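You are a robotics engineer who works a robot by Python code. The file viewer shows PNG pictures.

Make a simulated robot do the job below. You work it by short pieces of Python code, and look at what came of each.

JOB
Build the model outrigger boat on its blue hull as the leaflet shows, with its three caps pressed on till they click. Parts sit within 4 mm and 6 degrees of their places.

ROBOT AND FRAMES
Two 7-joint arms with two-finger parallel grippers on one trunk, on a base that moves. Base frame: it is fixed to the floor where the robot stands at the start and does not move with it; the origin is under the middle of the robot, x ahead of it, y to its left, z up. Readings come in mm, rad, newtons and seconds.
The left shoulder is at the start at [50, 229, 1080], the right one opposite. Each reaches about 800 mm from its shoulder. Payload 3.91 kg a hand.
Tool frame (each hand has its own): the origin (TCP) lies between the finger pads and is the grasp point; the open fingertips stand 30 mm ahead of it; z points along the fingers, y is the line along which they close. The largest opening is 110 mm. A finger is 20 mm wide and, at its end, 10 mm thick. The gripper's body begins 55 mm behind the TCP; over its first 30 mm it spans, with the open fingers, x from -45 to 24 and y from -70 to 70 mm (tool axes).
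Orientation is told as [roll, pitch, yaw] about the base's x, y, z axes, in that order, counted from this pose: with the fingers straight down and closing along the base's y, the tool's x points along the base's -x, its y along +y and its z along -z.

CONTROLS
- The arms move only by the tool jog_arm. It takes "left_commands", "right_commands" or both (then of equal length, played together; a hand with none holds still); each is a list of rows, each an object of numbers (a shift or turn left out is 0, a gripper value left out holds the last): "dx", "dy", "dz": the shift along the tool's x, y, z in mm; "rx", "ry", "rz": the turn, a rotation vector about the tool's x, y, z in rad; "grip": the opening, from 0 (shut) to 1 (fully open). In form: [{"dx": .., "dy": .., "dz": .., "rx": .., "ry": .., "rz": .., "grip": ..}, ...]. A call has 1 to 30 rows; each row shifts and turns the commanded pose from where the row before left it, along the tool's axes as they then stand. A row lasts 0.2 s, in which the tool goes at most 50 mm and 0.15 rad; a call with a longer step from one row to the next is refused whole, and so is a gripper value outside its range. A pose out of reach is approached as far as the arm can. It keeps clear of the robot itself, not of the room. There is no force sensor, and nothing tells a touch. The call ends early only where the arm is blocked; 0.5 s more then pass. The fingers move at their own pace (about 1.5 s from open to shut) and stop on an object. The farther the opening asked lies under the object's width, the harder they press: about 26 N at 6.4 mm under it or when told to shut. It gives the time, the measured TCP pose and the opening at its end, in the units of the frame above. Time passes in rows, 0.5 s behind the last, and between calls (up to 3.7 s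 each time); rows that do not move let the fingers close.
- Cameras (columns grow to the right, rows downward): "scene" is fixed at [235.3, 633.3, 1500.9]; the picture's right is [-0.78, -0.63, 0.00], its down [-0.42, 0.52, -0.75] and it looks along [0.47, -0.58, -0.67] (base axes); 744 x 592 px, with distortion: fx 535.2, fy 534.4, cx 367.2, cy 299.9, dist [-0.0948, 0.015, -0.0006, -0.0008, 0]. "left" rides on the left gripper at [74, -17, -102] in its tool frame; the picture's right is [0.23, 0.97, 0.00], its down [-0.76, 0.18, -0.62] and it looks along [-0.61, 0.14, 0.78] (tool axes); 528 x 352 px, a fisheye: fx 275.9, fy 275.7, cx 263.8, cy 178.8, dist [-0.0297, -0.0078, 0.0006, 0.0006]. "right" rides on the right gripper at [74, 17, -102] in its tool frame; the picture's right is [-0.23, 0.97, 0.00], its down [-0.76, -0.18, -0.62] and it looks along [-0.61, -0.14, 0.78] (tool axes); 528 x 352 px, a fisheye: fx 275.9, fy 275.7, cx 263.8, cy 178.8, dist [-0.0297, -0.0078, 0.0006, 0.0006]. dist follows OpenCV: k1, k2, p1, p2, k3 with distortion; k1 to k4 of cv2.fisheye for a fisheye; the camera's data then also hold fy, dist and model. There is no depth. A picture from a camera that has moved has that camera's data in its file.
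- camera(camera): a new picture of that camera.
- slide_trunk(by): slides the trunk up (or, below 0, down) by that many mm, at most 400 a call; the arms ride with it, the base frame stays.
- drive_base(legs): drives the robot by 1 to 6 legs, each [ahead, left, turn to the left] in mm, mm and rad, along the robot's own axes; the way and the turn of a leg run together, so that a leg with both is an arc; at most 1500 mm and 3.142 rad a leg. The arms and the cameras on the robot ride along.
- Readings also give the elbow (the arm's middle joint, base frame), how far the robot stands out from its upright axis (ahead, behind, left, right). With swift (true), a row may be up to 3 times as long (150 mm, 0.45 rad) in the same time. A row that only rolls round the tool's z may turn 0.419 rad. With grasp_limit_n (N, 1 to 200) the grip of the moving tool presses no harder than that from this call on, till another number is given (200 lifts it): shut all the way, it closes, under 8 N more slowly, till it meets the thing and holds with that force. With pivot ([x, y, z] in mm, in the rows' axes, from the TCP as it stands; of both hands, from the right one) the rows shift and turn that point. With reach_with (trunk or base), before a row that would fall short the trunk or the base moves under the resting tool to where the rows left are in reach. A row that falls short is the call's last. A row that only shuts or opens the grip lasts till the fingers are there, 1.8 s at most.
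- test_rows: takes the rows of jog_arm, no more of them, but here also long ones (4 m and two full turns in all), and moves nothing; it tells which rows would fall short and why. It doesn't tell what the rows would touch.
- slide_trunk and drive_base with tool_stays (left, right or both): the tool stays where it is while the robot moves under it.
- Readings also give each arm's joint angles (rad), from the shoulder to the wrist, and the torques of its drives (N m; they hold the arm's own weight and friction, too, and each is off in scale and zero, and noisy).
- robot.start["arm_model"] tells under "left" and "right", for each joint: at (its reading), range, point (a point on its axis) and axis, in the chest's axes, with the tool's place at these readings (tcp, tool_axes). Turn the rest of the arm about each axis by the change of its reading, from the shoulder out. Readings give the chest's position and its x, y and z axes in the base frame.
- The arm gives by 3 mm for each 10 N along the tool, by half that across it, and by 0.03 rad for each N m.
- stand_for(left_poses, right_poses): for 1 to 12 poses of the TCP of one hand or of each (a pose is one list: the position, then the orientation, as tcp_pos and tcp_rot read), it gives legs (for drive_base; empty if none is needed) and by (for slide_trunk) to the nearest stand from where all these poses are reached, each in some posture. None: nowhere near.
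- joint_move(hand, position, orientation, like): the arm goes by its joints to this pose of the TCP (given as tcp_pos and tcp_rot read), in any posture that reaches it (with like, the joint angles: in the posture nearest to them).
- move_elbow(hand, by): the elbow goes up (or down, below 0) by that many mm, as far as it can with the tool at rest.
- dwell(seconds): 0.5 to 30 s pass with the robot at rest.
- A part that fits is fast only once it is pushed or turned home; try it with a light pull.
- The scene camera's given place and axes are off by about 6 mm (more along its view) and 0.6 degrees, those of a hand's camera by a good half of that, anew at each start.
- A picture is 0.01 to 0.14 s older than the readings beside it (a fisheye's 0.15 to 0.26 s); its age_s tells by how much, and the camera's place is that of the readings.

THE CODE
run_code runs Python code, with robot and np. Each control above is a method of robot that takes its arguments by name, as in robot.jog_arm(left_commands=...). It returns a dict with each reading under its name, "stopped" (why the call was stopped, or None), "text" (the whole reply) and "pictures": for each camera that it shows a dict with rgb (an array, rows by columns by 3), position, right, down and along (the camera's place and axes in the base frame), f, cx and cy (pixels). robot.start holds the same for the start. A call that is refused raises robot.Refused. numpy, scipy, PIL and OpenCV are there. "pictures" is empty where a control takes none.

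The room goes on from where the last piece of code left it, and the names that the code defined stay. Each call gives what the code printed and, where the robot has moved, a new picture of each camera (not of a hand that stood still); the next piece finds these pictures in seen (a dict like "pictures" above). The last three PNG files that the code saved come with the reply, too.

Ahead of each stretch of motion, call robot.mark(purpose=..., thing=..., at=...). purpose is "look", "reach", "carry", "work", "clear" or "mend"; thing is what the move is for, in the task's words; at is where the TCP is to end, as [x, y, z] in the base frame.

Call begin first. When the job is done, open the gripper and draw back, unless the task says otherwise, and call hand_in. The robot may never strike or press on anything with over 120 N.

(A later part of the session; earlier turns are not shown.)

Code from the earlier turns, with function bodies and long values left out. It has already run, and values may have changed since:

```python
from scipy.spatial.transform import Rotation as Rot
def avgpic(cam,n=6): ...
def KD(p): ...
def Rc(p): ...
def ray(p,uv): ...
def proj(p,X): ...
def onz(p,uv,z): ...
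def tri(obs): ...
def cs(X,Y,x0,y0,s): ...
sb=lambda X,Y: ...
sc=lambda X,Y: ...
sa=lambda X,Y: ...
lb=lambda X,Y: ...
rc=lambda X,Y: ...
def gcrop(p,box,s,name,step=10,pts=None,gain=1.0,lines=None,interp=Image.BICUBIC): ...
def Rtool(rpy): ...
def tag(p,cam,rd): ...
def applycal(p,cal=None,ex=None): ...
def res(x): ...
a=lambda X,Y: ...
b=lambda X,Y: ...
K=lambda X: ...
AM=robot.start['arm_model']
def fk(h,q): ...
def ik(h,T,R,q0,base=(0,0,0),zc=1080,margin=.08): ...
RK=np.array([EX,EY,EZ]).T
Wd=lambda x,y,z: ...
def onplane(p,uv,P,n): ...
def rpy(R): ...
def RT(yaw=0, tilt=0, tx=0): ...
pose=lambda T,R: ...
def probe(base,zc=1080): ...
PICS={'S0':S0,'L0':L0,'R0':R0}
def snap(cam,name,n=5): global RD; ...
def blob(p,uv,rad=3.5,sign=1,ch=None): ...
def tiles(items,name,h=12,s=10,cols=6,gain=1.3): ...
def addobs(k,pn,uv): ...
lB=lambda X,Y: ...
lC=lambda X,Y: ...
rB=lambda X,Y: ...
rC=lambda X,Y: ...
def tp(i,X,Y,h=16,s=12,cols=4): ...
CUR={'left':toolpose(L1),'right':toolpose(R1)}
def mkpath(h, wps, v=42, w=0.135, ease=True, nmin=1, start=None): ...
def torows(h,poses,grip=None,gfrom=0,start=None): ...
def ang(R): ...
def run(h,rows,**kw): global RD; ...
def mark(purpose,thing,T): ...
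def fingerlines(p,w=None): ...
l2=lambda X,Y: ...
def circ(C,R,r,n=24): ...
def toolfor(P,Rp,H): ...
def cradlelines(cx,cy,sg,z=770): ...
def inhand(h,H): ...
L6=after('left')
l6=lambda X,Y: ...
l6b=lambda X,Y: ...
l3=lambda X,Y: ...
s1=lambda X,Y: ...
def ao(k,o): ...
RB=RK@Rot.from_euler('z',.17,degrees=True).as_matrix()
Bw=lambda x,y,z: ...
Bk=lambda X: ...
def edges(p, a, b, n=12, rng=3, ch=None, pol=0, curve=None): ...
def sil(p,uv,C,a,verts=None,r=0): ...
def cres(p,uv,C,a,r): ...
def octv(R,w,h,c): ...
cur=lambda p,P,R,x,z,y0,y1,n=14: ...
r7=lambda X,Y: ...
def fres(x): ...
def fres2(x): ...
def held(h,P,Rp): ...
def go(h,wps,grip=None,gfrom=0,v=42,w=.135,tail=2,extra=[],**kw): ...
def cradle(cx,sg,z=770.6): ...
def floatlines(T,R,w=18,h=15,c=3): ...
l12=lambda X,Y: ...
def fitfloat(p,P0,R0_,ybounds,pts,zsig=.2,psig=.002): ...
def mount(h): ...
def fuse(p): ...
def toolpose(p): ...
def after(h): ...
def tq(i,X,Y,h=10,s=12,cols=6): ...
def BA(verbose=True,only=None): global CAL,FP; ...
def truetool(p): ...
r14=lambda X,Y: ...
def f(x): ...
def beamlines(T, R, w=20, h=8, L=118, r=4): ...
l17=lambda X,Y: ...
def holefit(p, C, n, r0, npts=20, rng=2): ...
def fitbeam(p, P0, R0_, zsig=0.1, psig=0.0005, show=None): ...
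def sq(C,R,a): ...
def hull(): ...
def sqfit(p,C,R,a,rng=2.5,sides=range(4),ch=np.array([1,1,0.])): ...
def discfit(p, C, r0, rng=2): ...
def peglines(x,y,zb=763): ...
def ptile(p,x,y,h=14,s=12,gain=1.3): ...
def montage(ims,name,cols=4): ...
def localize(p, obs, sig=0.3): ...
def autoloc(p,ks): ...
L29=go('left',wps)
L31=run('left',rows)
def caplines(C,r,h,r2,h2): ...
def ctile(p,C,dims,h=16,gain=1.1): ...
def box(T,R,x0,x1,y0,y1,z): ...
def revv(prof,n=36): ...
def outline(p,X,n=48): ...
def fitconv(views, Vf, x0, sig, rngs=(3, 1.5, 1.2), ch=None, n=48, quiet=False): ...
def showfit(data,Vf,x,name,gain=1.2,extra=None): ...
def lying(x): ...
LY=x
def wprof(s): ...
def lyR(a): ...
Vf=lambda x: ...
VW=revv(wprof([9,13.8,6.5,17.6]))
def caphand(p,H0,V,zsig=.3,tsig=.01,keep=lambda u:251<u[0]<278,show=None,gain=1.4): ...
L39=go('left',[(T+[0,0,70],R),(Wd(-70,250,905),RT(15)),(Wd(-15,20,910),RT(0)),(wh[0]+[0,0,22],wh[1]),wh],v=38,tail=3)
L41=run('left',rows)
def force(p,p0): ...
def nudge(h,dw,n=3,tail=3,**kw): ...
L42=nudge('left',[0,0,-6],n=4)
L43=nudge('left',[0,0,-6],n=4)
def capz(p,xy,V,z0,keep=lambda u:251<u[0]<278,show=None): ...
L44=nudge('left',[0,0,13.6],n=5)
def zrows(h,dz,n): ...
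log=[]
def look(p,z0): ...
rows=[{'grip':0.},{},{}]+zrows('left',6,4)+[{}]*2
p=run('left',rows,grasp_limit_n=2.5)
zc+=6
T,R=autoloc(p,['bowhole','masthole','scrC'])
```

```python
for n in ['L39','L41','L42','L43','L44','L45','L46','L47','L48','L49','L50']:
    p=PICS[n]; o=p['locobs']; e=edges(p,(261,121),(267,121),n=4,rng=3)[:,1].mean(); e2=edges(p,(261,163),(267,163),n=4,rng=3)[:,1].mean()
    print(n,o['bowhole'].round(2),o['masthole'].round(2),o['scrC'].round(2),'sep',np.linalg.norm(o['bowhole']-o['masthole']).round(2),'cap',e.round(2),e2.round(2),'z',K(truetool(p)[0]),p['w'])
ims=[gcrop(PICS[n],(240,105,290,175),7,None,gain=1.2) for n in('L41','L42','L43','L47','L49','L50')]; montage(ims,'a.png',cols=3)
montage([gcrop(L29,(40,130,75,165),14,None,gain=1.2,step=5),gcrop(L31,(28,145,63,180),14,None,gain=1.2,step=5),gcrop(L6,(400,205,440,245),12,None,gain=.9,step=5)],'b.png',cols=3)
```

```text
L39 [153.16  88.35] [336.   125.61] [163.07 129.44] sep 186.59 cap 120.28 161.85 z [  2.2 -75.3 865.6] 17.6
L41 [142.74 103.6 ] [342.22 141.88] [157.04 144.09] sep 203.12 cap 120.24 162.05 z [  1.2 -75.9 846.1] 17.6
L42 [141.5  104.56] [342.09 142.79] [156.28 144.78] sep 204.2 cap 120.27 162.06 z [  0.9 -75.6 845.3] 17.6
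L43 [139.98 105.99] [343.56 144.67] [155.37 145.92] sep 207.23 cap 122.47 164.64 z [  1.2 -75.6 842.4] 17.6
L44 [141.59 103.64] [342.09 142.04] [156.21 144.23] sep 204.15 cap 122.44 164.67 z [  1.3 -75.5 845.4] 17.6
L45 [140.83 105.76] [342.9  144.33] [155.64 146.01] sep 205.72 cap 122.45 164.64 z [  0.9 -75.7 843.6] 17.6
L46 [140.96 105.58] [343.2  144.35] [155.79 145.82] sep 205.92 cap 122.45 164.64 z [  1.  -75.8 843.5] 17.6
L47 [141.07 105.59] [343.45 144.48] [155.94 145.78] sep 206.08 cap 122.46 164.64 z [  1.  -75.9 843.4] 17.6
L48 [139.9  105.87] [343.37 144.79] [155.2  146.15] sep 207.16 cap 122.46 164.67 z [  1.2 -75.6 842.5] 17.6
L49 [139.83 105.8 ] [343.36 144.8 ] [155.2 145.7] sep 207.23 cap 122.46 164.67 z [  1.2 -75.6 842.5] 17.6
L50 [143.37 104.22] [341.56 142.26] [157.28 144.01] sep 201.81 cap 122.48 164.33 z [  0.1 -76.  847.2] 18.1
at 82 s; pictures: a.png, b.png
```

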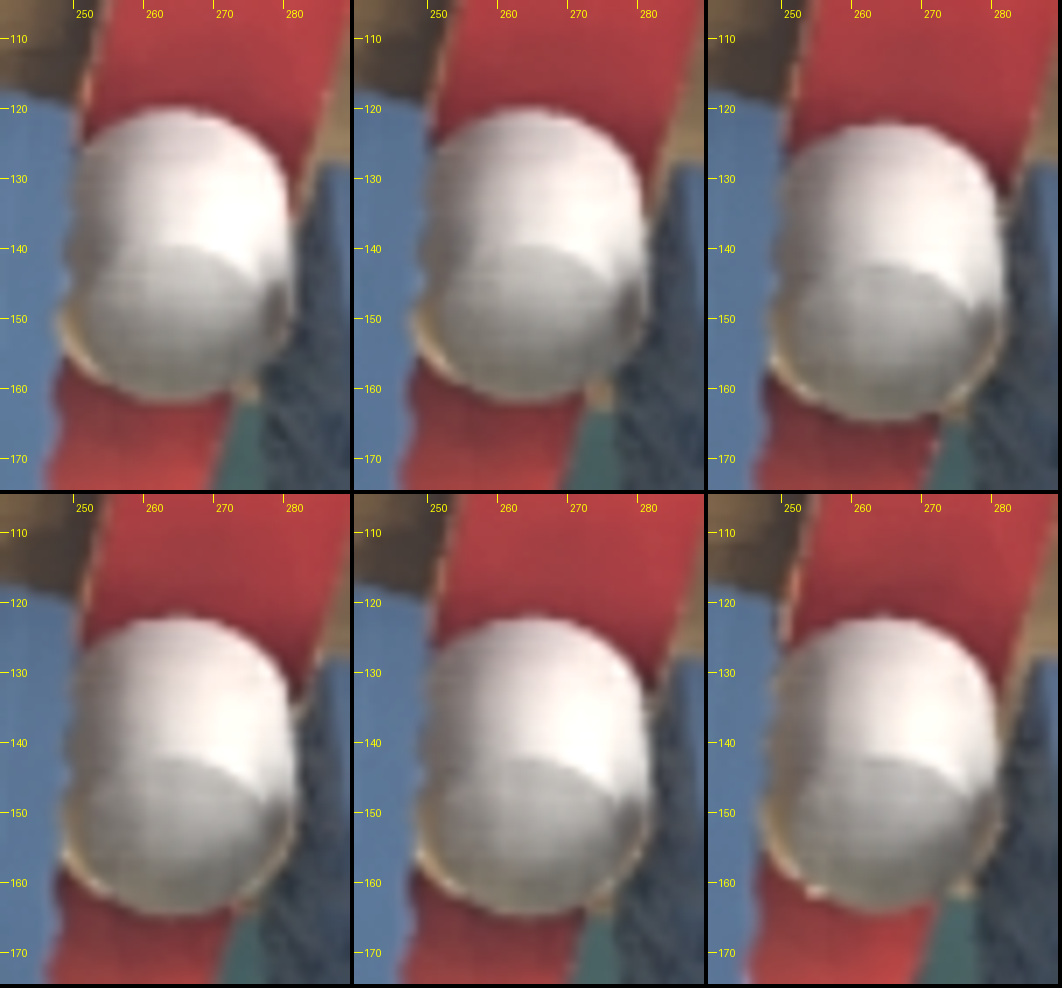

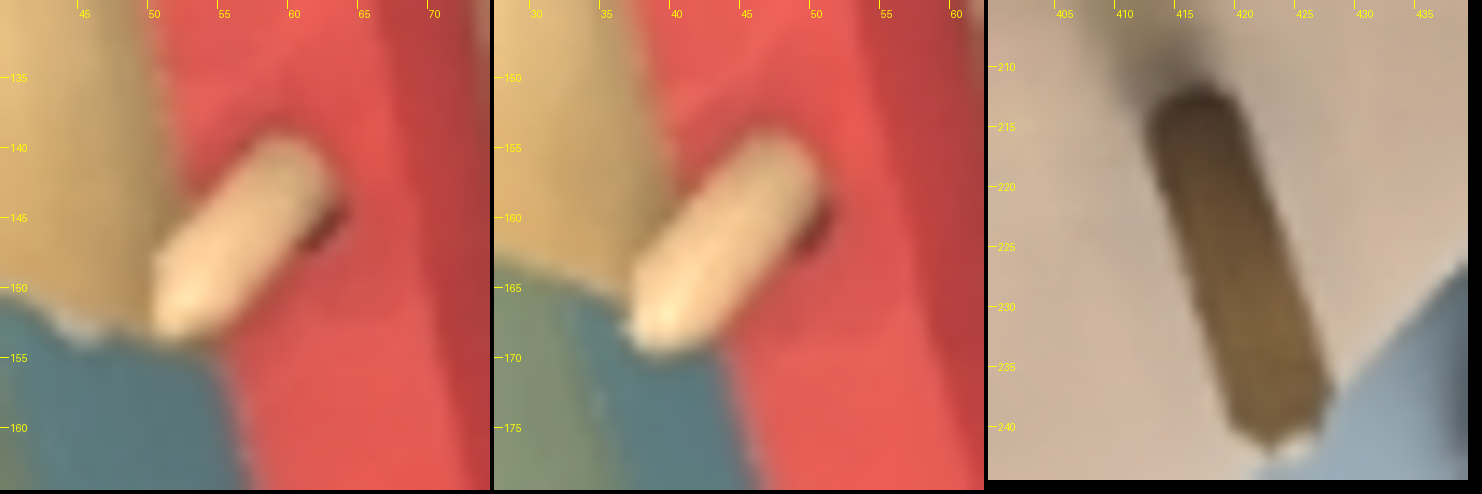

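```python
import inspect
print(list(PICS.keys()))
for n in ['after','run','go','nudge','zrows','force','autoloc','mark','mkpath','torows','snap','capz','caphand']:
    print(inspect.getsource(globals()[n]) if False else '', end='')
k=[n for n in PICS if n.startswith('L')][-1]
print(k, PICS[k].keys())
for n in PICS:
    if n.startswith('L') and n[1:].isdigit() and int(n[1:])>=34:
        p=PICS[n]
        print(n,{a:(np.round(b,2) if not isinstance(b,dict) else '...') for a,b in p.items() if a not in('rgb',) and np.size(b)<=3 and not isinstance(b,(str,dict))})
```

```text
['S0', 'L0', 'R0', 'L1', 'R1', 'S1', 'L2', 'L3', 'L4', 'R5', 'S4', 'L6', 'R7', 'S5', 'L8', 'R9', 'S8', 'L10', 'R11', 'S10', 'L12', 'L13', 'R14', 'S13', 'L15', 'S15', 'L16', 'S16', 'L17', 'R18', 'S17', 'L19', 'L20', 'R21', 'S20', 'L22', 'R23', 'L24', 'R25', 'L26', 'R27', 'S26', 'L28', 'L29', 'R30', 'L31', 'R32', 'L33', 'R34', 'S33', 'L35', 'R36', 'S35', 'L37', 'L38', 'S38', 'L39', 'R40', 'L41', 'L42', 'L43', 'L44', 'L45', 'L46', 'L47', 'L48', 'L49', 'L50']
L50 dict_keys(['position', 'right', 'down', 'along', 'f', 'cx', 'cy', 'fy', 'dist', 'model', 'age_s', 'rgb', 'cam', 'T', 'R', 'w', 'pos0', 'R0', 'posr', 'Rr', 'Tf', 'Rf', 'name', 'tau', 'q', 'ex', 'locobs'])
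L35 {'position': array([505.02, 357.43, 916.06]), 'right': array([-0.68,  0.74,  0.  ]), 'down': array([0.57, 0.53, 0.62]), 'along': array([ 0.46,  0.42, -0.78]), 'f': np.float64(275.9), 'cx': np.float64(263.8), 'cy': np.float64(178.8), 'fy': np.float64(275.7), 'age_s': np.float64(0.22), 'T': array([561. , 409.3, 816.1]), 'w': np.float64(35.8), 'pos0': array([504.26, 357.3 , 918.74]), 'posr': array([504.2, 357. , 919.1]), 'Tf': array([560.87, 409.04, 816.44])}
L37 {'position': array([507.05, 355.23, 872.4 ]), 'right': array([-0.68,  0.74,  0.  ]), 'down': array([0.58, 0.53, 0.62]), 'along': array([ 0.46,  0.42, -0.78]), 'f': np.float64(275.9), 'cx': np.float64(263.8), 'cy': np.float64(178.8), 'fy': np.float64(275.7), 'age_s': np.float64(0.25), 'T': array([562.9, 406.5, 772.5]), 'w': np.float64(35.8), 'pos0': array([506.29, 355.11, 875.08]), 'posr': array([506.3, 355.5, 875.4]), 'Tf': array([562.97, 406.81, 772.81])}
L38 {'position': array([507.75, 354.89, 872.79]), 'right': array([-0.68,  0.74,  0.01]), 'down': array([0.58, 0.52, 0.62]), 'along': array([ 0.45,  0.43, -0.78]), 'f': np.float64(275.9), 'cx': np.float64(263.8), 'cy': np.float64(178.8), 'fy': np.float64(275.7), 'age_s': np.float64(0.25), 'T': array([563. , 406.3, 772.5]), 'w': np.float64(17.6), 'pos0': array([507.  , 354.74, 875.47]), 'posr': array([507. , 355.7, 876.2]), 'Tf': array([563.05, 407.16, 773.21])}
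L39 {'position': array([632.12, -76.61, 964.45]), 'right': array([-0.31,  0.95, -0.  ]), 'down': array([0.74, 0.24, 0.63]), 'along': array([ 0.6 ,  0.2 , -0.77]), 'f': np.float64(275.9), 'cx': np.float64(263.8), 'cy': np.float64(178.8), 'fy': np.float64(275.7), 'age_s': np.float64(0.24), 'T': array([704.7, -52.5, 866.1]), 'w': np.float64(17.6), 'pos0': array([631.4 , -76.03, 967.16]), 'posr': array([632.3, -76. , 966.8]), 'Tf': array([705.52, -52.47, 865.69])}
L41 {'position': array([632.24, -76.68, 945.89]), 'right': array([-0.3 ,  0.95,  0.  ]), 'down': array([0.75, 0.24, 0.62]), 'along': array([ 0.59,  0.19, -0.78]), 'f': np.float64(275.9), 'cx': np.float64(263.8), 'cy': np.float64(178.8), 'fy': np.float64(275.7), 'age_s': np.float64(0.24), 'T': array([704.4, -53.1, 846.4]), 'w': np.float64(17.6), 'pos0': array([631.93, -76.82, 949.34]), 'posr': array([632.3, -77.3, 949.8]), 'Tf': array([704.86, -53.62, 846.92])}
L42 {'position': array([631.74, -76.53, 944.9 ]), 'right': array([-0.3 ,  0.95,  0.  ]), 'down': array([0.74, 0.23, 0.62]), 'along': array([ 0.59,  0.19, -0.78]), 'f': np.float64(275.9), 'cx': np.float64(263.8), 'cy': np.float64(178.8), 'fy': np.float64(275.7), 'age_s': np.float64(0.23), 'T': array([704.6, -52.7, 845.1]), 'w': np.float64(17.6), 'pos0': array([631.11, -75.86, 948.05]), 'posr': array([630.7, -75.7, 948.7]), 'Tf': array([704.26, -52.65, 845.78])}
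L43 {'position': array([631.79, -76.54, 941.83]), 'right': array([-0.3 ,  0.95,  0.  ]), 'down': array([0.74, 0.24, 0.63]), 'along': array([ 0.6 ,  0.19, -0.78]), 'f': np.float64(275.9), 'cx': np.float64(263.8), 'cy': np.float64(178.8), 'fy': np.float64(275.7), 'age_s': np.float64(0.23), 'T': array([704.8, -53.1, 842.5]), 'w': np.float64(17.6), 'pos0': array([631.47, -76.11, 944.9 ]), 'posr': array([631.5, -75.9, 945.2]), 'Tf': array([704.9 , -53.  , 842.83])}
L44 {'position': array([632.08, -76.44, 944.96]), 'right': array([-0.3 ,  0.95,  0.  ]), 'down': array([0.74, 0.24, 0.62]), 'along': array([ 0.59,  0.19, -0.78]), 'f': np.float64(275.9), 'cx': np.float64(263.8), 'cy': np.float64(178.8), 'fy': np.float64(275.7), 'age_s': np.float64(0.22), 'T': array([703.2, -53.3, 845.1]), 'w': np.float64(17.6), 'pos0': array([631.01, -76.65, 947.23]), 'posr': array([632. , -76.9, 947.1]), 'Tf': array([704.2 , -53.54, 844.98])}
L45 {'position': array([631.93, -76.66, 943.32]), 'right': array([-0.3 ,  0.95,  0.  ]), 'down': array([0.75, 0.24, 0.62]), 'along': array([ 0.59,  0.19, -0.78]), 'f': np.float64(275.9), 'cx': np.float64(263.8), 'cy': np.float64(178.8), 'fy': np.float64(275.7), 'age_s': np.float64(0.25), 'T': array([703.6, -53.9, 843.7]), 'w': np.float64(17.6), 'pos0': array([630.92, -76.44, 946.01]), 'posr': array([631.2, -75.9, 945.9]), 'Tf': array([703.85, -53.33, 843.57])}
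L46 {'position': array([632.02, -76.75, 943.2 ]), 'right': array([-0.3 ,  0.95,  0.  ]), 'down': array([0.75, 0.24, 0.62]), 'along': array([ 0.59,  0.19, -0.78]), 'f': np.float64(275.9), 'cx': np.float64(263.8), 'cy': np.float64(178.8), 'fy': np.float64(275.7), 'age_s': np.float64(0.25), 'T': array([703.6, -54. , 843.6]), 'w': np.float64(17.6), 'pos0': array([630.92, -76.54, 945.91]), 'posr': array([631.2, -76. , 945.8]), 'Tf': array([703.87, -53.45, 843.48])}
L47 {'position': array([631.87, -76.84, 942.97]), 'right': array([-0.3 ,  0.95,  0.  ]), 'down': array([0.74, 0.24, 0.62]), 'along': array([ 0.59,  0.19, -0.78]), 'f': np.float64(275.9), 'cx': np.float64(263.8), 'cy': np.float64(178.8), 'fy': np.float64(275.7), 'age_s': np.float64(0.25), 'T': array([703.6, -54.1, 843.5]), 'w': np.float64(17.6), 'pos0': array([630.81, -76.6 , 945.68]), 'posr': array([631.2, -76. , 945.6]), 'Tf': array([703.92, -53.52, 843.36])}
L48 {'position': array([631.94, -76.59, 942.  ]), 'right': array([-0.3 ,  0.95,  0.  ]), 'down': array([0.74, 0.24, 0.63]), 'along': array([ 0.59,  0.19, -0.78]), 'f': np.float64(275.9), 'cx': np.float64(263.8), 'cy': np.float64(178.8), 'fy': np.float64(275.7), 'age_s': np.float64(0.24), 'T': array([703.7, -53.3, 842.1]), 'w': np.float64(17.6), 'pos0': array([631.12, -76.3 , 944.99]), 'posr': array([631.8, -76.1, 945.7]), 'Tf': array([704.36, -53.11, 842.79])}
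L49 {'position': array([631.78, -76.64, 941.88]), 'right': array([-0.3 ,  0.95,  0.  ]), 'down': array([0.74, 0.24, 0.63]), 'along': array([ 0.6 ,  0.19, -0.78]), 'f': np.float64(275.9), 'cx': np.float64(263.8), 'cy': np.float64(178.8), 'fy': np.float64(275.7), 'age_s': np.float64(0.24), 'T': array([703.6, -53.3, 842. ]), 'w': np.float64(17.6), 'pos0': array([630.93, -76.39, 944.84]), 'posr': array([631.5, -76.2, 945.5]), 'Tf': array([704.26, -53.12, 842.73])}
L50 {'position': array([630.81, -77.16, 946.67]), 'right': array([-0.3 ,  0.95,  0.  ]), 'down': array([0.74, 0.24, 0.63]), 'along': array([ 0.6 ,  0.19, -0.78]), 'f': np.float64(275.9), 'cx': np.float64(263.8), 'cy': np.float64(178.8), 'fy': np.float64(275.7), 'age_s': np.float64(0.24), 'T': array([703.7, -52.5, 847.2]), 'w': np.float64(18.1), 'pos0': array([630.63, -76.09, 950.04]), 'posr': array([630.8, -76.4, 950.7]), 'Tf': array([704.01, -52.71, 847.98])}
at 82 s; pictures: none, as the robot has not moved
```

```python
print(CUR['left'][0], K(CUR['left'][0]), ang(CUR['left'][1]), zc)
from PIL import Image
Image.fromarray(PICS['L50']['rgb']).resize((1056,704),Image.LANCZOS).save('a.png')
```

```text
crop (p, box, s, name)
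avgpic (cam, n=6)
KD (p)
Rc (p)
ray (p, uv)
proj (p, X)
onz (p, uv, z)
tri (obs)
cs (X, Y, x0, y0, s)
sb (X, Y)
sc (X, Y)
sa (X, Y)
lb (X, Y)
rc (X, Y)
gcrop (p, box, s, name, step=10, pts=None, gain=1.0, lines=None, interp=3)
Rtool (rpy)
tag (p, cam, rd)
applycal (p, cal=None, ex=None)
res (x)
a (X, Y)
b (X, Y)
K (X)
fk (h, q)
ik (h, T, R, q0, base=(0, 0, 0), zc=1080, margin=0.08)
Wd (x, y, z)
onplane (p, uv, P, n)
rpy (R)
RT (yaw=0, tilt=0, tx=0)
pose (T, R)
probe (base, zc=1080)
snap (cam, name, n=5)
blob (p, uv, rad=3.5, sign=1, ch=None)
tiles (items, name, h=12, s=10, cols=6, gain=1.3)
addobs (k, pn, uv)
lB (X, Y)
lC (X, Y)
rB (X, Y)
rC (X, Y)
BA (verbose=True, only=None)
tp (i, X, Y, h=16, s=12, cols=4)
mount (h)
toolpose (p)
mkpath (h, wps, v=42, w=0.135, ease=True, nmin=1, start=None)
torows (h, poses, grip=None, gfrom=0, start=None)
ang (R)
run (h, rows, **kw)
after (h)
mark (purpose, thing, T)
floatlines (T, R, w=18, h=15, c=3)
fingerlines (p, w=None)
l2 (X, Y)
circ (C, R, r, n=24)
toolfor (P, Rp, H)
cradlelines (cx, cy, sg, z=770)
inhand (h, H)
l6 (X, Y)
l6b (X, Y)
l3 (X, Y)
s1 (X, Y)
ao (k, o)
Bw (x, y, z)
Bk (X)
edges (p, a, b, n=12, rng=3, ch=None, pol=0, curve=None)
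sil (p, uv, C, a, verts=None, r=0)
cres (p, uv, C, a, r)
octv (R, w, h, c)
cur (p, P, R, x, z, y0, y1, n=14)
r7 (X, Y)
fres (x)
fres2 (x)
held (h, P, Rp)
cradle (cx, sg, z=770.6)
l12 (X, Y)
fitfloat (p, P0, R0_, ybounds, pts, zsig=0.2, psig=0.002)
fuse (p)
tq (i, X, Y, h=10, s=12, cols=6)
truetool (p)
r14 (X, Y)
beamlines (T, R, w=20, h=8, L=118, r=4)
l17 (X, Y)
holefit (p, C, n, r0, npts=20, rng=2)
fitbeam (p, P0, R0_, zsig=0.1, psig=0.0005, show=None)
sq (C, R, a)
hull ()
sqfit (p, C, R, a, rng=2.5, sides=range(0, 4), ch=array([1., 1., 0.]))
discfit (p, C, r0, rng=2)
peglines (x, y, zb=763)
ptile (p, x, y, h=14, s=12, gain=1.3)
montage (ims, name, cols=4)
localize (p, obs, sig=0.3)
autoloc (p, ks)
caplines (C, r, h, r2, h2)
ctile (p, C, dims, h=16, gain=1.1)
box (T, R, x0, x1, y0, y1, z)
revv (prof, n=36)
outline (p, X, n=48)
fitconv (views, Vf, x0, sig, rngs=(3, 1.5, 1.2), ch=None, n=48, quiet=False)
showfit (data, Vf, x, name, gain=1.2, extra=None)
Vf (x)
lying (x)
wprof (s)
lyR (a)
caphand (p, H0, V, zsig=0.3, tsig=0.01, keep=<function <lambda> at 0x7f2eb81ecea0>, show=None, gain=1.4)
force (p, p0)
nudge (h, dw, n=3, tail=3, **kw)
capz (p, xy, V, z0, keep=<function <lambda> at 0x7f2eb83e91c0>, show=None)
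zrows (h, dz, n)
look (p, z0)
[703.3884 -53.6514 847.2411] [  0.1 -76.  847.2] [ 0.0104  0.0467 -0.0331] 848.0
at 82 s; pictures: a.png
```

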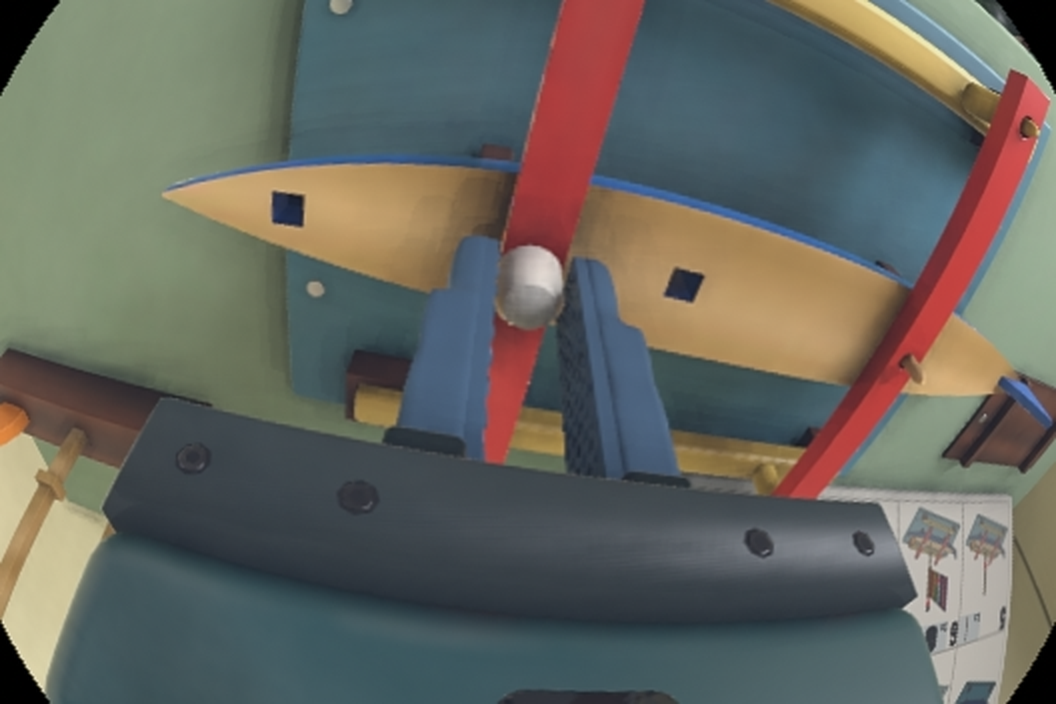

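```python
T,R=CUR['left']
mark('mend','white cap: lift it clear of the bow peg',T+[0,0,24])
rows=[{'grip':0.},{}]+zrows('left',24,3)+[{}]*3
p=run('left',rows,grasp_limit_n=200)
T,R=autoloc(p,['bowhole','masthole','scrC','scrB'] if False else ['bowhole','masthole','scrC'])
print(K(T),Bk(T),ang(R))
H=caphand(p,(np.array([0,0,31.]),R.T@RB),VW,zsig=1.0,show='a.png'); print(H[0],Rot.from_matrix(RB.T@R@H[1]).as_rotvec(degrees=True))
print('cap',Bk(inhand('left',H)[0]))
Image.fromarray(p['rgb']).resize((1056,704),Image.LANCZOS).save('b.png')
```

```text
L51 t 84.0 tcp [  1.  -75.5 871.2] read [  0.4 -75.4 871.4] ang [-0.01 -0.   -0.07] w 17.1 
  q [ 1.534  0.264 -1.571  1.716 -1.609  1.567 -1.688] tau [10.92 -0.14  7.35  0.28 -0.07  0.17  0.15] elbow [ -52.1  220.5 1064.8] chest [295.2, -79.9, 1073.9]
localize [-0.08  0.07  0.32] [-0.02  0.    0.03] res [-0.1 -0.2  0.   0.1  0.   0.1]
localize [-0.08  0.07  0.32] [-0.02  0.    0.03] res [-0.1 -0.2  0.   0.1  0.   0.1]
[  1.  -75.4 871.5] [  1.18 -74.92 871.49] [-0.0286  0.0099 -0.0524]
fit [ 0.514  0.041  1.581 -0.001] mean res px 0.28
[ 0.5139  0.0408 32.5812] [-0.0003 -0.0767  0.0001]
cap [  0.68 -74.91 838.91]
at 84 s; pictures: scene, left, a.png, b.png
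```

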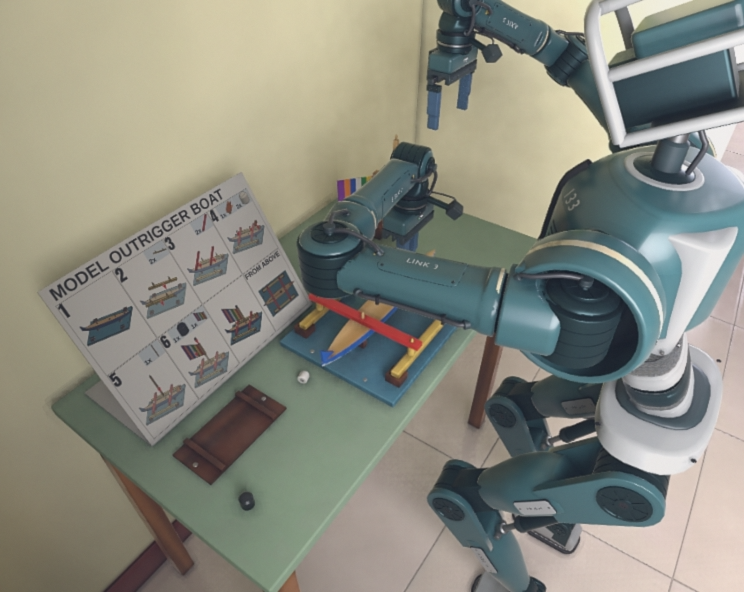

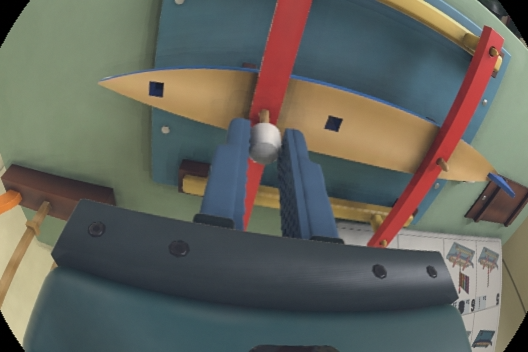

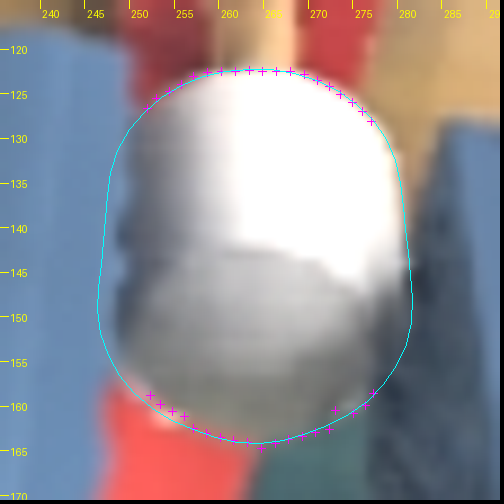

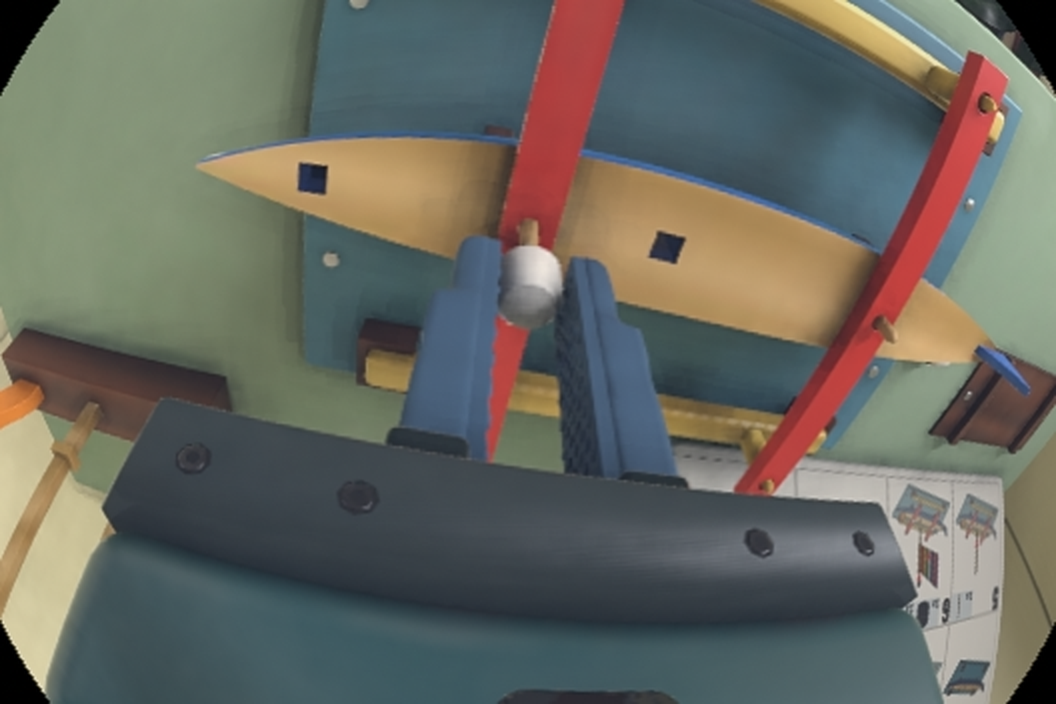

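```python
T,R=CUR['left']; z0=K(T)[2]
mark('work','white cap: press it on the bow peg',Bw(0.5,-75,842.3))
d=R.T@(RB@np.array([-0.6,-0.05,-10.]))/2
rows=[dict(dx=float(d[0]),dy=float(d[1]),dz=float(d[2]))]*2+zrows('left',-(z0-10-844),5)+zrows('left',-8,4)+[{}]*4
zc=836.
p=run('left',rows)
T,R=autoloc(p,['bowhole','masthole','scrC'])
print(Bk(T),ang(R),'sep',np.linalg.norm(p['locobs']['bowhole']-p['locobs']['masthole']),force(p,PICS['L51']),force(p,L39))
print(capz(p,(0,-75),VW,811,show='a.png'))
```

```text
L52 t 87.1 tcp [ -0.9 -75.7 844.9] read [ -1.7 -75.3 844.5] ang [ 0.02  0.35 -0.07] w 17.1 
  q [ 1.489  0.26  -1.607  1.709 -1.662  1.525 -1.688] tau [ 6.06 -1.23  1.47 -0.57 -0.3  -0.71  0.13] elbow [ -53.7  220.4 1051. ] chest [293.8, -79.0, 1074.2]
localize [ 0.81  0.01 -0.63] [-0.02  0.01  0.06] res [-0.  -0.1 -0.2  0.2  0.2 -0. ]
localize [ 0.81  0.01 -0.63] [-0.02  0.01  0.07] res [-0.  -0.1 -0.2  0.2  0.2 -0. ]
[  0.16 -75.12 844.25] [-0.0274  0.3592 -0.025 ] sep 204.8978261710328 (array([-1.7,  3.8, 18.5]), array([-4.86, -1.09, -5.88, -0.85, -0.23, -0.88, -0.02])) (array([-1.9,  3.7, 18.7]), array([-4.85, -0.28, -5.99, -0.88, -0.26, -0.87,  0.01]))
[ -0.    -0.1  811.63]
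at 87 s; pictures: scene, left, a.png
```

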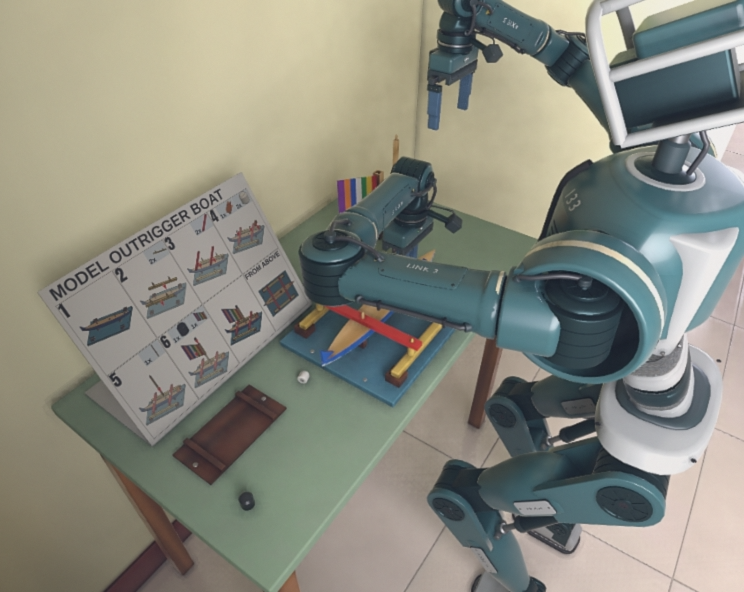

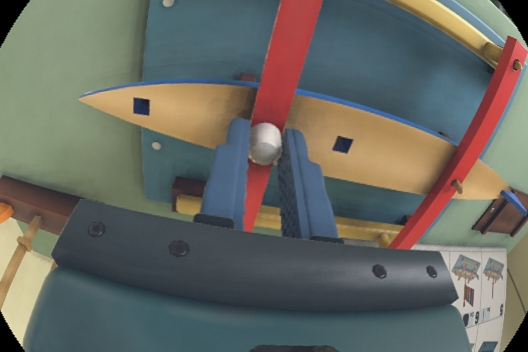

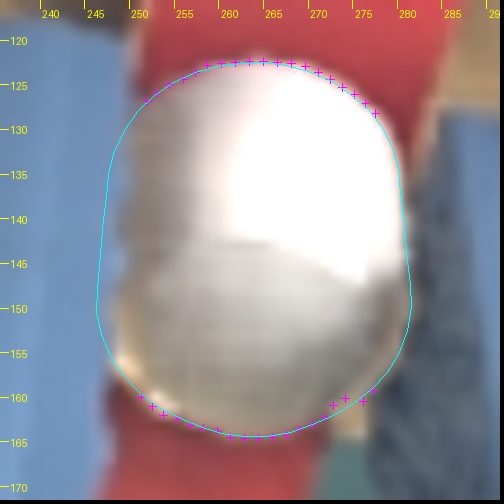

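```python
print(log)
def capdepth(p):
    T,R=truetool(p)
    out=[]
    for z0 in(810.5,812):
        out.append(capz(p,(0,-75),VW,z0)[2])
    return out
for n in ['L41','L42','L43','L44','L45','L46','L47','L48','L49','L50','L52']:
    p=PICS[n]; sv=CUR['left']
    import io,contextlib
    with contextlib.redirect_stdout(io.StringIO()):
        T,R=autoloc(p,['bowhole','masthole','scrC'])
        H=caphand(p,(np.array([0,0,32.]),R.T@RB),VW,zsig=3.0)
    CUR['left']=sv
    print(n,Bk(T),ang(R).round(2),'inhand',H[0].round(2),'cap',Bk(T+R@H[0]),capdepth(p),force(p,L39)[0],p['w'],'sep',np.linalg.norm(p['locobs']['bowhole']-p['locobs']['masthole']).round(2))
ims=[gcrop(PICS[n],(225,105,305,185),5,None,gain=1.2) for n in ['L41','L42','L43','L47','L48','L52']]
montage(ims,'a.png',cols=3)
```

```text
[(843.6, np.float64(843.6), np.float64(812.27), np.float64(1.9)), (842.0, np.float64(843.5), np.float64(812.43), np.float64(3.7)), (840.4, np.float64(843.4), np.float64(812.31), np.float64(8.9)), (838.8, np.float64(842.5), np.float64(811.74), np.float64(9.1)), (836.8, np.float64(842.5), np.float64(811.76), np.float64(13.2))]
L41 [  1.35 -75.45 846.42] [-0.01 -0.21 -0.05] inhand [ 1.29 -0.08 33.28] cap [ -0.06 -75.55 813.14] [np.float64(813.07), np.float64(813.07)] [-0.3  0.5  3.7] 17.6 sep 203.12
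L42 [  1.13 -75.08 845.3 ] [-0.11 -0.09 -0.02] inhand [ 1.32 -0.06 33.27] cap [ -0.24 -75.14 812.03] [np.float64(811.65), np.float64(811.65)] [-1.3  3.  14.9] 17.6 sep 204.2
L43 [  1.45 -75.15 842.41] [-0.1   0.06 -0.06] inhand [ 1.76  0.07 30.16] cap [ -0.28 -75.1  812.25] [np.float64(811.76), np.float64(811.76)] [-2.   3.6 20.7] 17.6 sep 207.23
L44 [  1.54 -75.   845.41] [-0.05 -0.04 -0.05] inhand [ 1.77  0.02 30.07] cap [ -0.25 -75.   815.35] [np.float64(814.88), np.float64(814.88)] [ 0.9 -0.4  0.8] 17.6 sep 204.15
L45 [  1.13 -75.21 843.59] [-0.05 -0.18 -0.06] inhand [ 1.62  0.   30.34] cap [ -0.59 -75.24 813.25] [np.float64(812.27), np.float64(812.27)] [-0.1  0.3  1.9] 17.6 sep 205.72
L46 [  1.25 -75.33 843.5 ] [-0.03 -0.16 -0.08] inhand [ 1.73  0.03 30.11] cap [ -0.56 -75.33 813.4 ] [np.float64(812.43), np.float64(812.43)] [-0.3  0.2  3.7] 17.6 sep 205.92
L47 [  1.24 -75.44 843.36] [-0.03 -0.08 -0.1 ] inhand [ 1.73  0.01 30.13] cap [ -0.54 -75.47 813.23] [np.float64(812.31), np.float64(812.31)] [-0.4  1.1  8.9] 17.6 sep 206.08
L48 [  1.4  -75.1  842.47] [-0.04 -0.03 -0.05] inhand [ 1.71  0.04 30.16] cap [ -0.32 -75.08 812.3 ] [np.float64(811.74), np.float64(811.74)] [-0.6  2.5  9.1] 17.6 sep 207.16
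L49 [  1.39 -75.08 842.46] [ 0.02  0.06 -0.05] inhand [ 1.68  0.03 30.25] cap [ -0.26 -75.07 812.21] [np.float64(811.76), np.float64(811.76)] [-0.4  3.3 13.2] 17.6 sep 207.23
L50 [  0.35 -75.5  847.24] [ 0.01  0.05 -0.03] inhand [ 0.81  0.06 31.9 ] cap [ -0.43 -75.46 815.34] [np.float64(814.57), np.float64(814.57)] [-0.1 -0.2 -0.8] 18.1 sep 201.81
L52 [  0.16 -75.12 844.25] [-0.03  0.36 -0.02] inhand [ 0.82 -0.09 31.84] cap [ -0.46 -75.21 812.41] [np.float64(811.63), np.float64(811.63)] [-1.9  3.7 18.7] 17.1 sep 204.9
at 87 s; pictures: a.png
```

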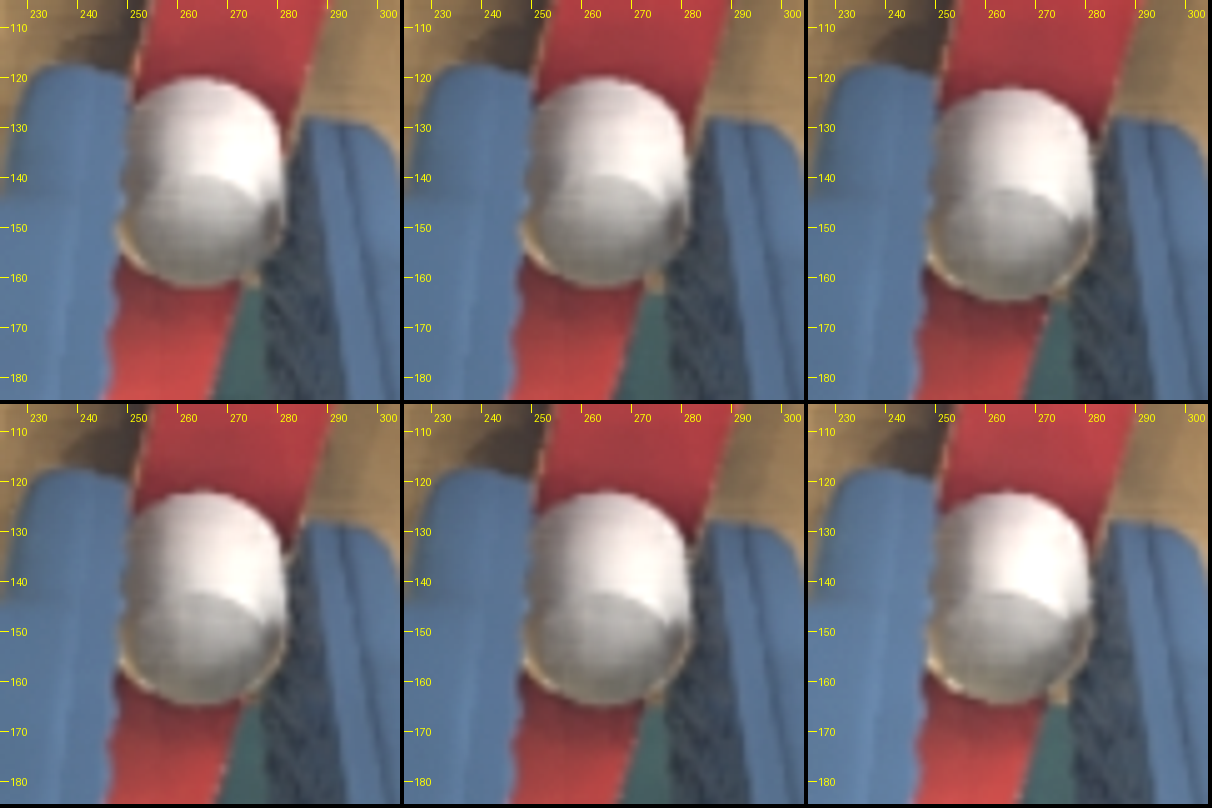

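```python
mark('work','white cap: check it with a light pull',Bw(0.5,-75,848))
p=run('left',zrows('left',7.3,2)+[{}]*1)
def capstate(p,xy=(0,-75),V=VW,zs=811.7,ks=['bowhole','masthole','scrC'],h0=32.,ref=None):
    with contextlib.redirect_stdout(io.StringIO()):
        T,R=autoloc(p,ks); H=caphand(p,(np.array([0,0,h0]),R.T@RB),V,zsig=3.0)
    print(p['name'],Bk(T),ang(R).round(2),'inhand',H[0].round(2),'cap',Bk(T+R@H[0]),capz(p,xy,V,Bk(T+R@H[0])[2]),force(p,ref or L39)[0],p['w'])
capstate(p)
p=run('left',[{'grip':0.}]+[{}]*2+zrows('left',4.5,4)+[{}]*2,grasp_limit_n=2)
capstate(p)
montage([gcrop(PICS[n],(225,105,305,185),5,None,gain=1.2) for n in ['L52','L53','L54']],'a.png',cols=3)
```

```text
L53 t 87.8 tcp [ -0.9 -75.6 844.8] read [ -1.7 -75.2 844.4] ang [ 0.01  0.35 -0.15] w 17.1 
  q [ 1.491  0.264 -1.606  1.716 -1.662  1.524 -1.686] tau [ 9.22 -0.51  5.84  0.05 -0.1   0.31  0.13] elbow [ -54.9  224.1 1046.7] chest [295.0, -78.7, 1074.3]
L53 [  0.17 -75.02 844.18] [-0.04  0.35 -0.09] inhand [ 0.9  -0.09 31.66] cap [ -0.53 -75.16 812.51] [ -0.    -0.05 811.62] [-0.2 -0.7  4.8] 17.1
L54 t 89.7 tcp [  1.4 -75.9 845.9] read [  1.1 -76.5 845.8] ang [-0.08 -0.33  0.01] w 18.4 
  q [ 1.492  0.26  -1.602  1.705 -1.648  1.531 -1.695] tau [12.45 -0.71  8.73  0.63 -0.07  0.22  0.16] elbow [ -56.8  222.9 1051.4] chest [295.2, -78.6, 1074.5]
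L54 [  0.53 -75.17 845.54] [-0.09 -0.38  0.05] inhand [ 0.79 -0.18 32.9 ] cap [ -0.48 -75.31 812.65] [ -0.    -0.19 811.84] [-0.1 -0.3 -4.2] 18.4
at 90 s; pictures: scene, a.png
```

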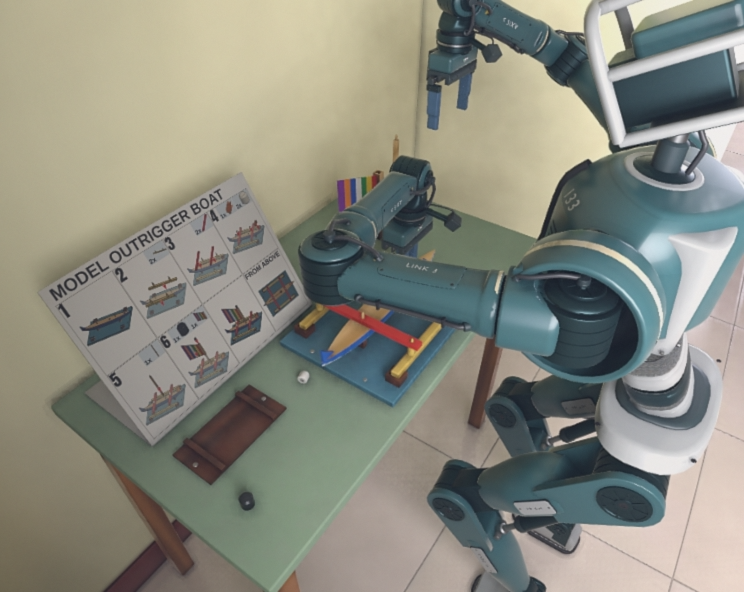

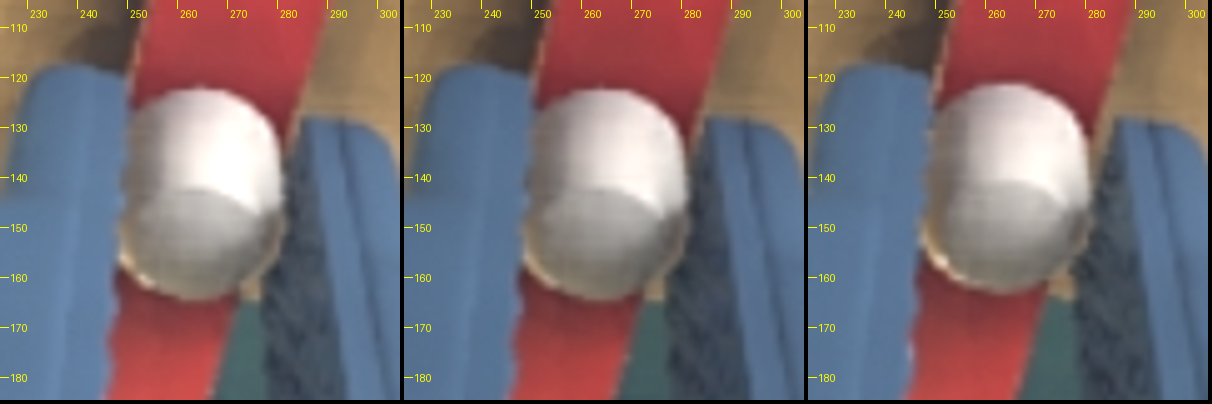

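```python
print(LY)
def Rlean(az,tx,yaw=90): # closing axis horizontal, lean plane turned by az (deg) about the vertical
    return RK@Rot.from_euler('z',az,degrees=True).as_matrix()@RK.T@RT(yaw,0,tx)
az=np.degrees(LY[2]); R1=Rlean(az,-25); u=lyR(LY[2])[:,2]
Pc=Wd(LY[0],LY[1],747.7); tip=Pc-2*u+[0,0,-2.7]
T1=tip-30*R1[:,2]; Th=T1-50*R1[:,2]
print(K(T1),K(Th),(RK.T@u).round(2),(RK.T@R1).round(2))
T0,R0c=CUR['left']; T0=T0.copy(); T0[2]=848; st=(T0,RT(0))
wps=[(T0+[0,0,35],RT(0)),(Wd(8,20,915),Rlean(0,-8,35)),(Wd(22,190,915),Rlean(az*.7,-22,82)),(Th-45*R1[:,2],R1),(Th,R1)]
ps=mkpath('left',wps,v=36,start=st); rows=torows('left',ps,start=st); print(len(rows))
print(robot.test_rows(left_commands=rows)['text'])
for T,R in ps: print(K(T+30*R[:,2]),ang(R).round(0))
base=(294,-79,0.077); q=PICS['L54']['q']
S=Wd(-75,320,747.7)
for nm,T,R in [('pick',T1,R1)]+[('set%d'%t,S-30*RT(90,0,t)[:,2],RT(90,0,t)) for t in(-25,0,25,45)]+[('air',Wd(-40,200,900),RT(90,0,0)),('place',Bw(0,75,819)-30*RT(90,0,-45)[:,2],RT(90,0,-45))]:
    q,e,P=ik('left',T,R,q,base,1075); print(nm,q.round(2),round(e,1),K(P[3]))
print(np.array(AM['left']['range']).round(2).tolist())
```

```text
[ 34.8408 208.3612   0.2676   1.9615]
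[ 31.  222.5 772.2] [ 25.4 242.9 817.5] [ 0.26 -0.96  0.  ] [[ 0.24 -0.96  0.11]
 [-0.87 -0.26 -0.41]
 [ 0.42 -0.   -0.91]]
19
every row is in reach
[  0.3 -75.7 838.6] [-0. -0. -0.]
[  0.4 -73.6 860.1] [ 4. -0. -1.]
[  1.4 -60.3 870.3] [11. -1. -3.]
[  3.1 -38.6 878. ] [19. -1. -4.]
[  5.3 -13.6 882.9] [26. -0. -6.]
[  7.5  10.2 885.2] [33. -0. -8.]
[  9.2  29.8 885.4] [40. -0. -9.]
[ 11.3  49.  885.6] [ 47.  -0. -11.]
[ 13.6  68.3 885.8] [ 54.  -0. -13.]
[ 16.1  87.8 886. ] [ 62.   0. -15.]
[ 18.6 107.8 886.3] [ 69.   1. -17.]
[ 20.8 128.4 886.5] [ 76.   1. -18.]
[ 22.6 150.  886.8] [ 83.   2. -20.]
[ 23.9 172.6 887.1] [ 90.   4. -21.]
[ 24.1 202.3 880. ] [ 95.   5. -22.]
[ 23.7 230.2 861. ] [ 99.   5. -23.]
[ 23.7 248.9 833.4] [104.   6. -24.]
[ 27.  238.6 801.4] [104.   6. -24.]
[ 28.7 230.7 790.3] [104.   6. -24.]
pick [ 1.27  1.21 -1.62  1.78 -1.4   0.96 -0.86] 0.0 [-238.2  443.1 1036.2]
set-25 [ 1.23  1.58 -1.66  1.84 -1.21  1.09 -1.5 ] 0.0 [-344.3  470.  1068. ]
set0 [ 1.27  1.5  -1.64  2.08 -1.77  1.27 -0.96] 0.0 [-319.6  467.5 1061.5]
set25 [ 1.28  1.27 -1.71  2.17 -2.14  1.64 -0.58] 0.0 [-254.1  449.8 1040. ]
set45 [ 1.31  1.03 -1.9   2.12 -2.27  1.93 -0.36] 0.0 [-190.3  415.  1022.9]
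air [ 1.53  1.18 -1.47  2.16 -1.55  1.63 -0.59] 0.0 [-222.2  438.4 1071.4]
place [ 1.12  1.13 -1.36  1.93 -1.17  0.94 -1.02] 0.0 [-221.   430.9 1013.4]
[[-1.15, 2.97], [-0.4, 2.57], [-2.57, 2.57], [0.03, 2.51], [-2.86, 2.86], [-2.01, 2.01], [-3.0, 3.0]]
at 90 s; pictures: scene
```

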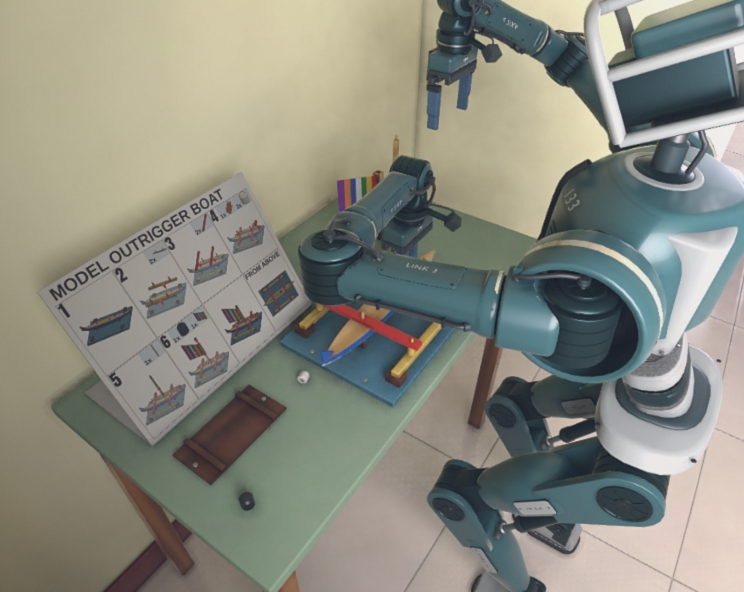

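```python
Pc=Wd(35.5,207.5,747.7); tip=Pc-2*u+[0,0,-2.7]; T1=tip-30*R1[:,2]; Th=T1-50*R1[:,2]
mark('clear','white cap on the bow peg',T0+[0,0,35])
RD=robot.jog_arm(left_commands=[{'grip':0.3}])
print(RD['left_gripper_width'],RD['t'],RD['stopped'])
wps=[(T0+[0,0,35],RT(0)),(Wd(8,20,915),Rlean(0,-8,35)),(Wd(24,195,918),Rlean(az*.7,-22,84)),(Th-45*R1[:,2],R1)]
ps=mkpath('left',wps,v=36,start=st); ps+=mkpath('left',[(Th,R1)],v=16,start=ps[-1],ease=False)
rows=torows('left',ps,start=st)+[{}]*3
mark('mend','fallen white cap: reach for it',Th)
p=run('left',rows,grasp_limit_n=200)
print('err',RK.T@(CUR['left'][0]-Th))
Vl=lambda x:lying(x)
gcrop(p,(0,0,528,352),2,'a.png',step=50,lines=[outline(p,lying([35.5,207.5,LY[2],.2]))])
```

```text
33.5 90.3 None
L55 t 95.2 tcp [ 24.9 243.1 817.7] read [ 25.4 243.3 817.1] ang [103.95   6.56 -24.11] w 33.5 
  q [ 1.211  1.295 -1.435  1.82  -1.384  1.093 -0.88 ] tau [ 7.96  4.56  7.69  0.87  0.14 -0.1   0.17] elbow [-264.5  452.9 1047. ] chest [295.5, -79.3, 1080.3]
err [-1.1328  1.0433  0.2237]
at 95 s; pictures: scene, left, a.png
```

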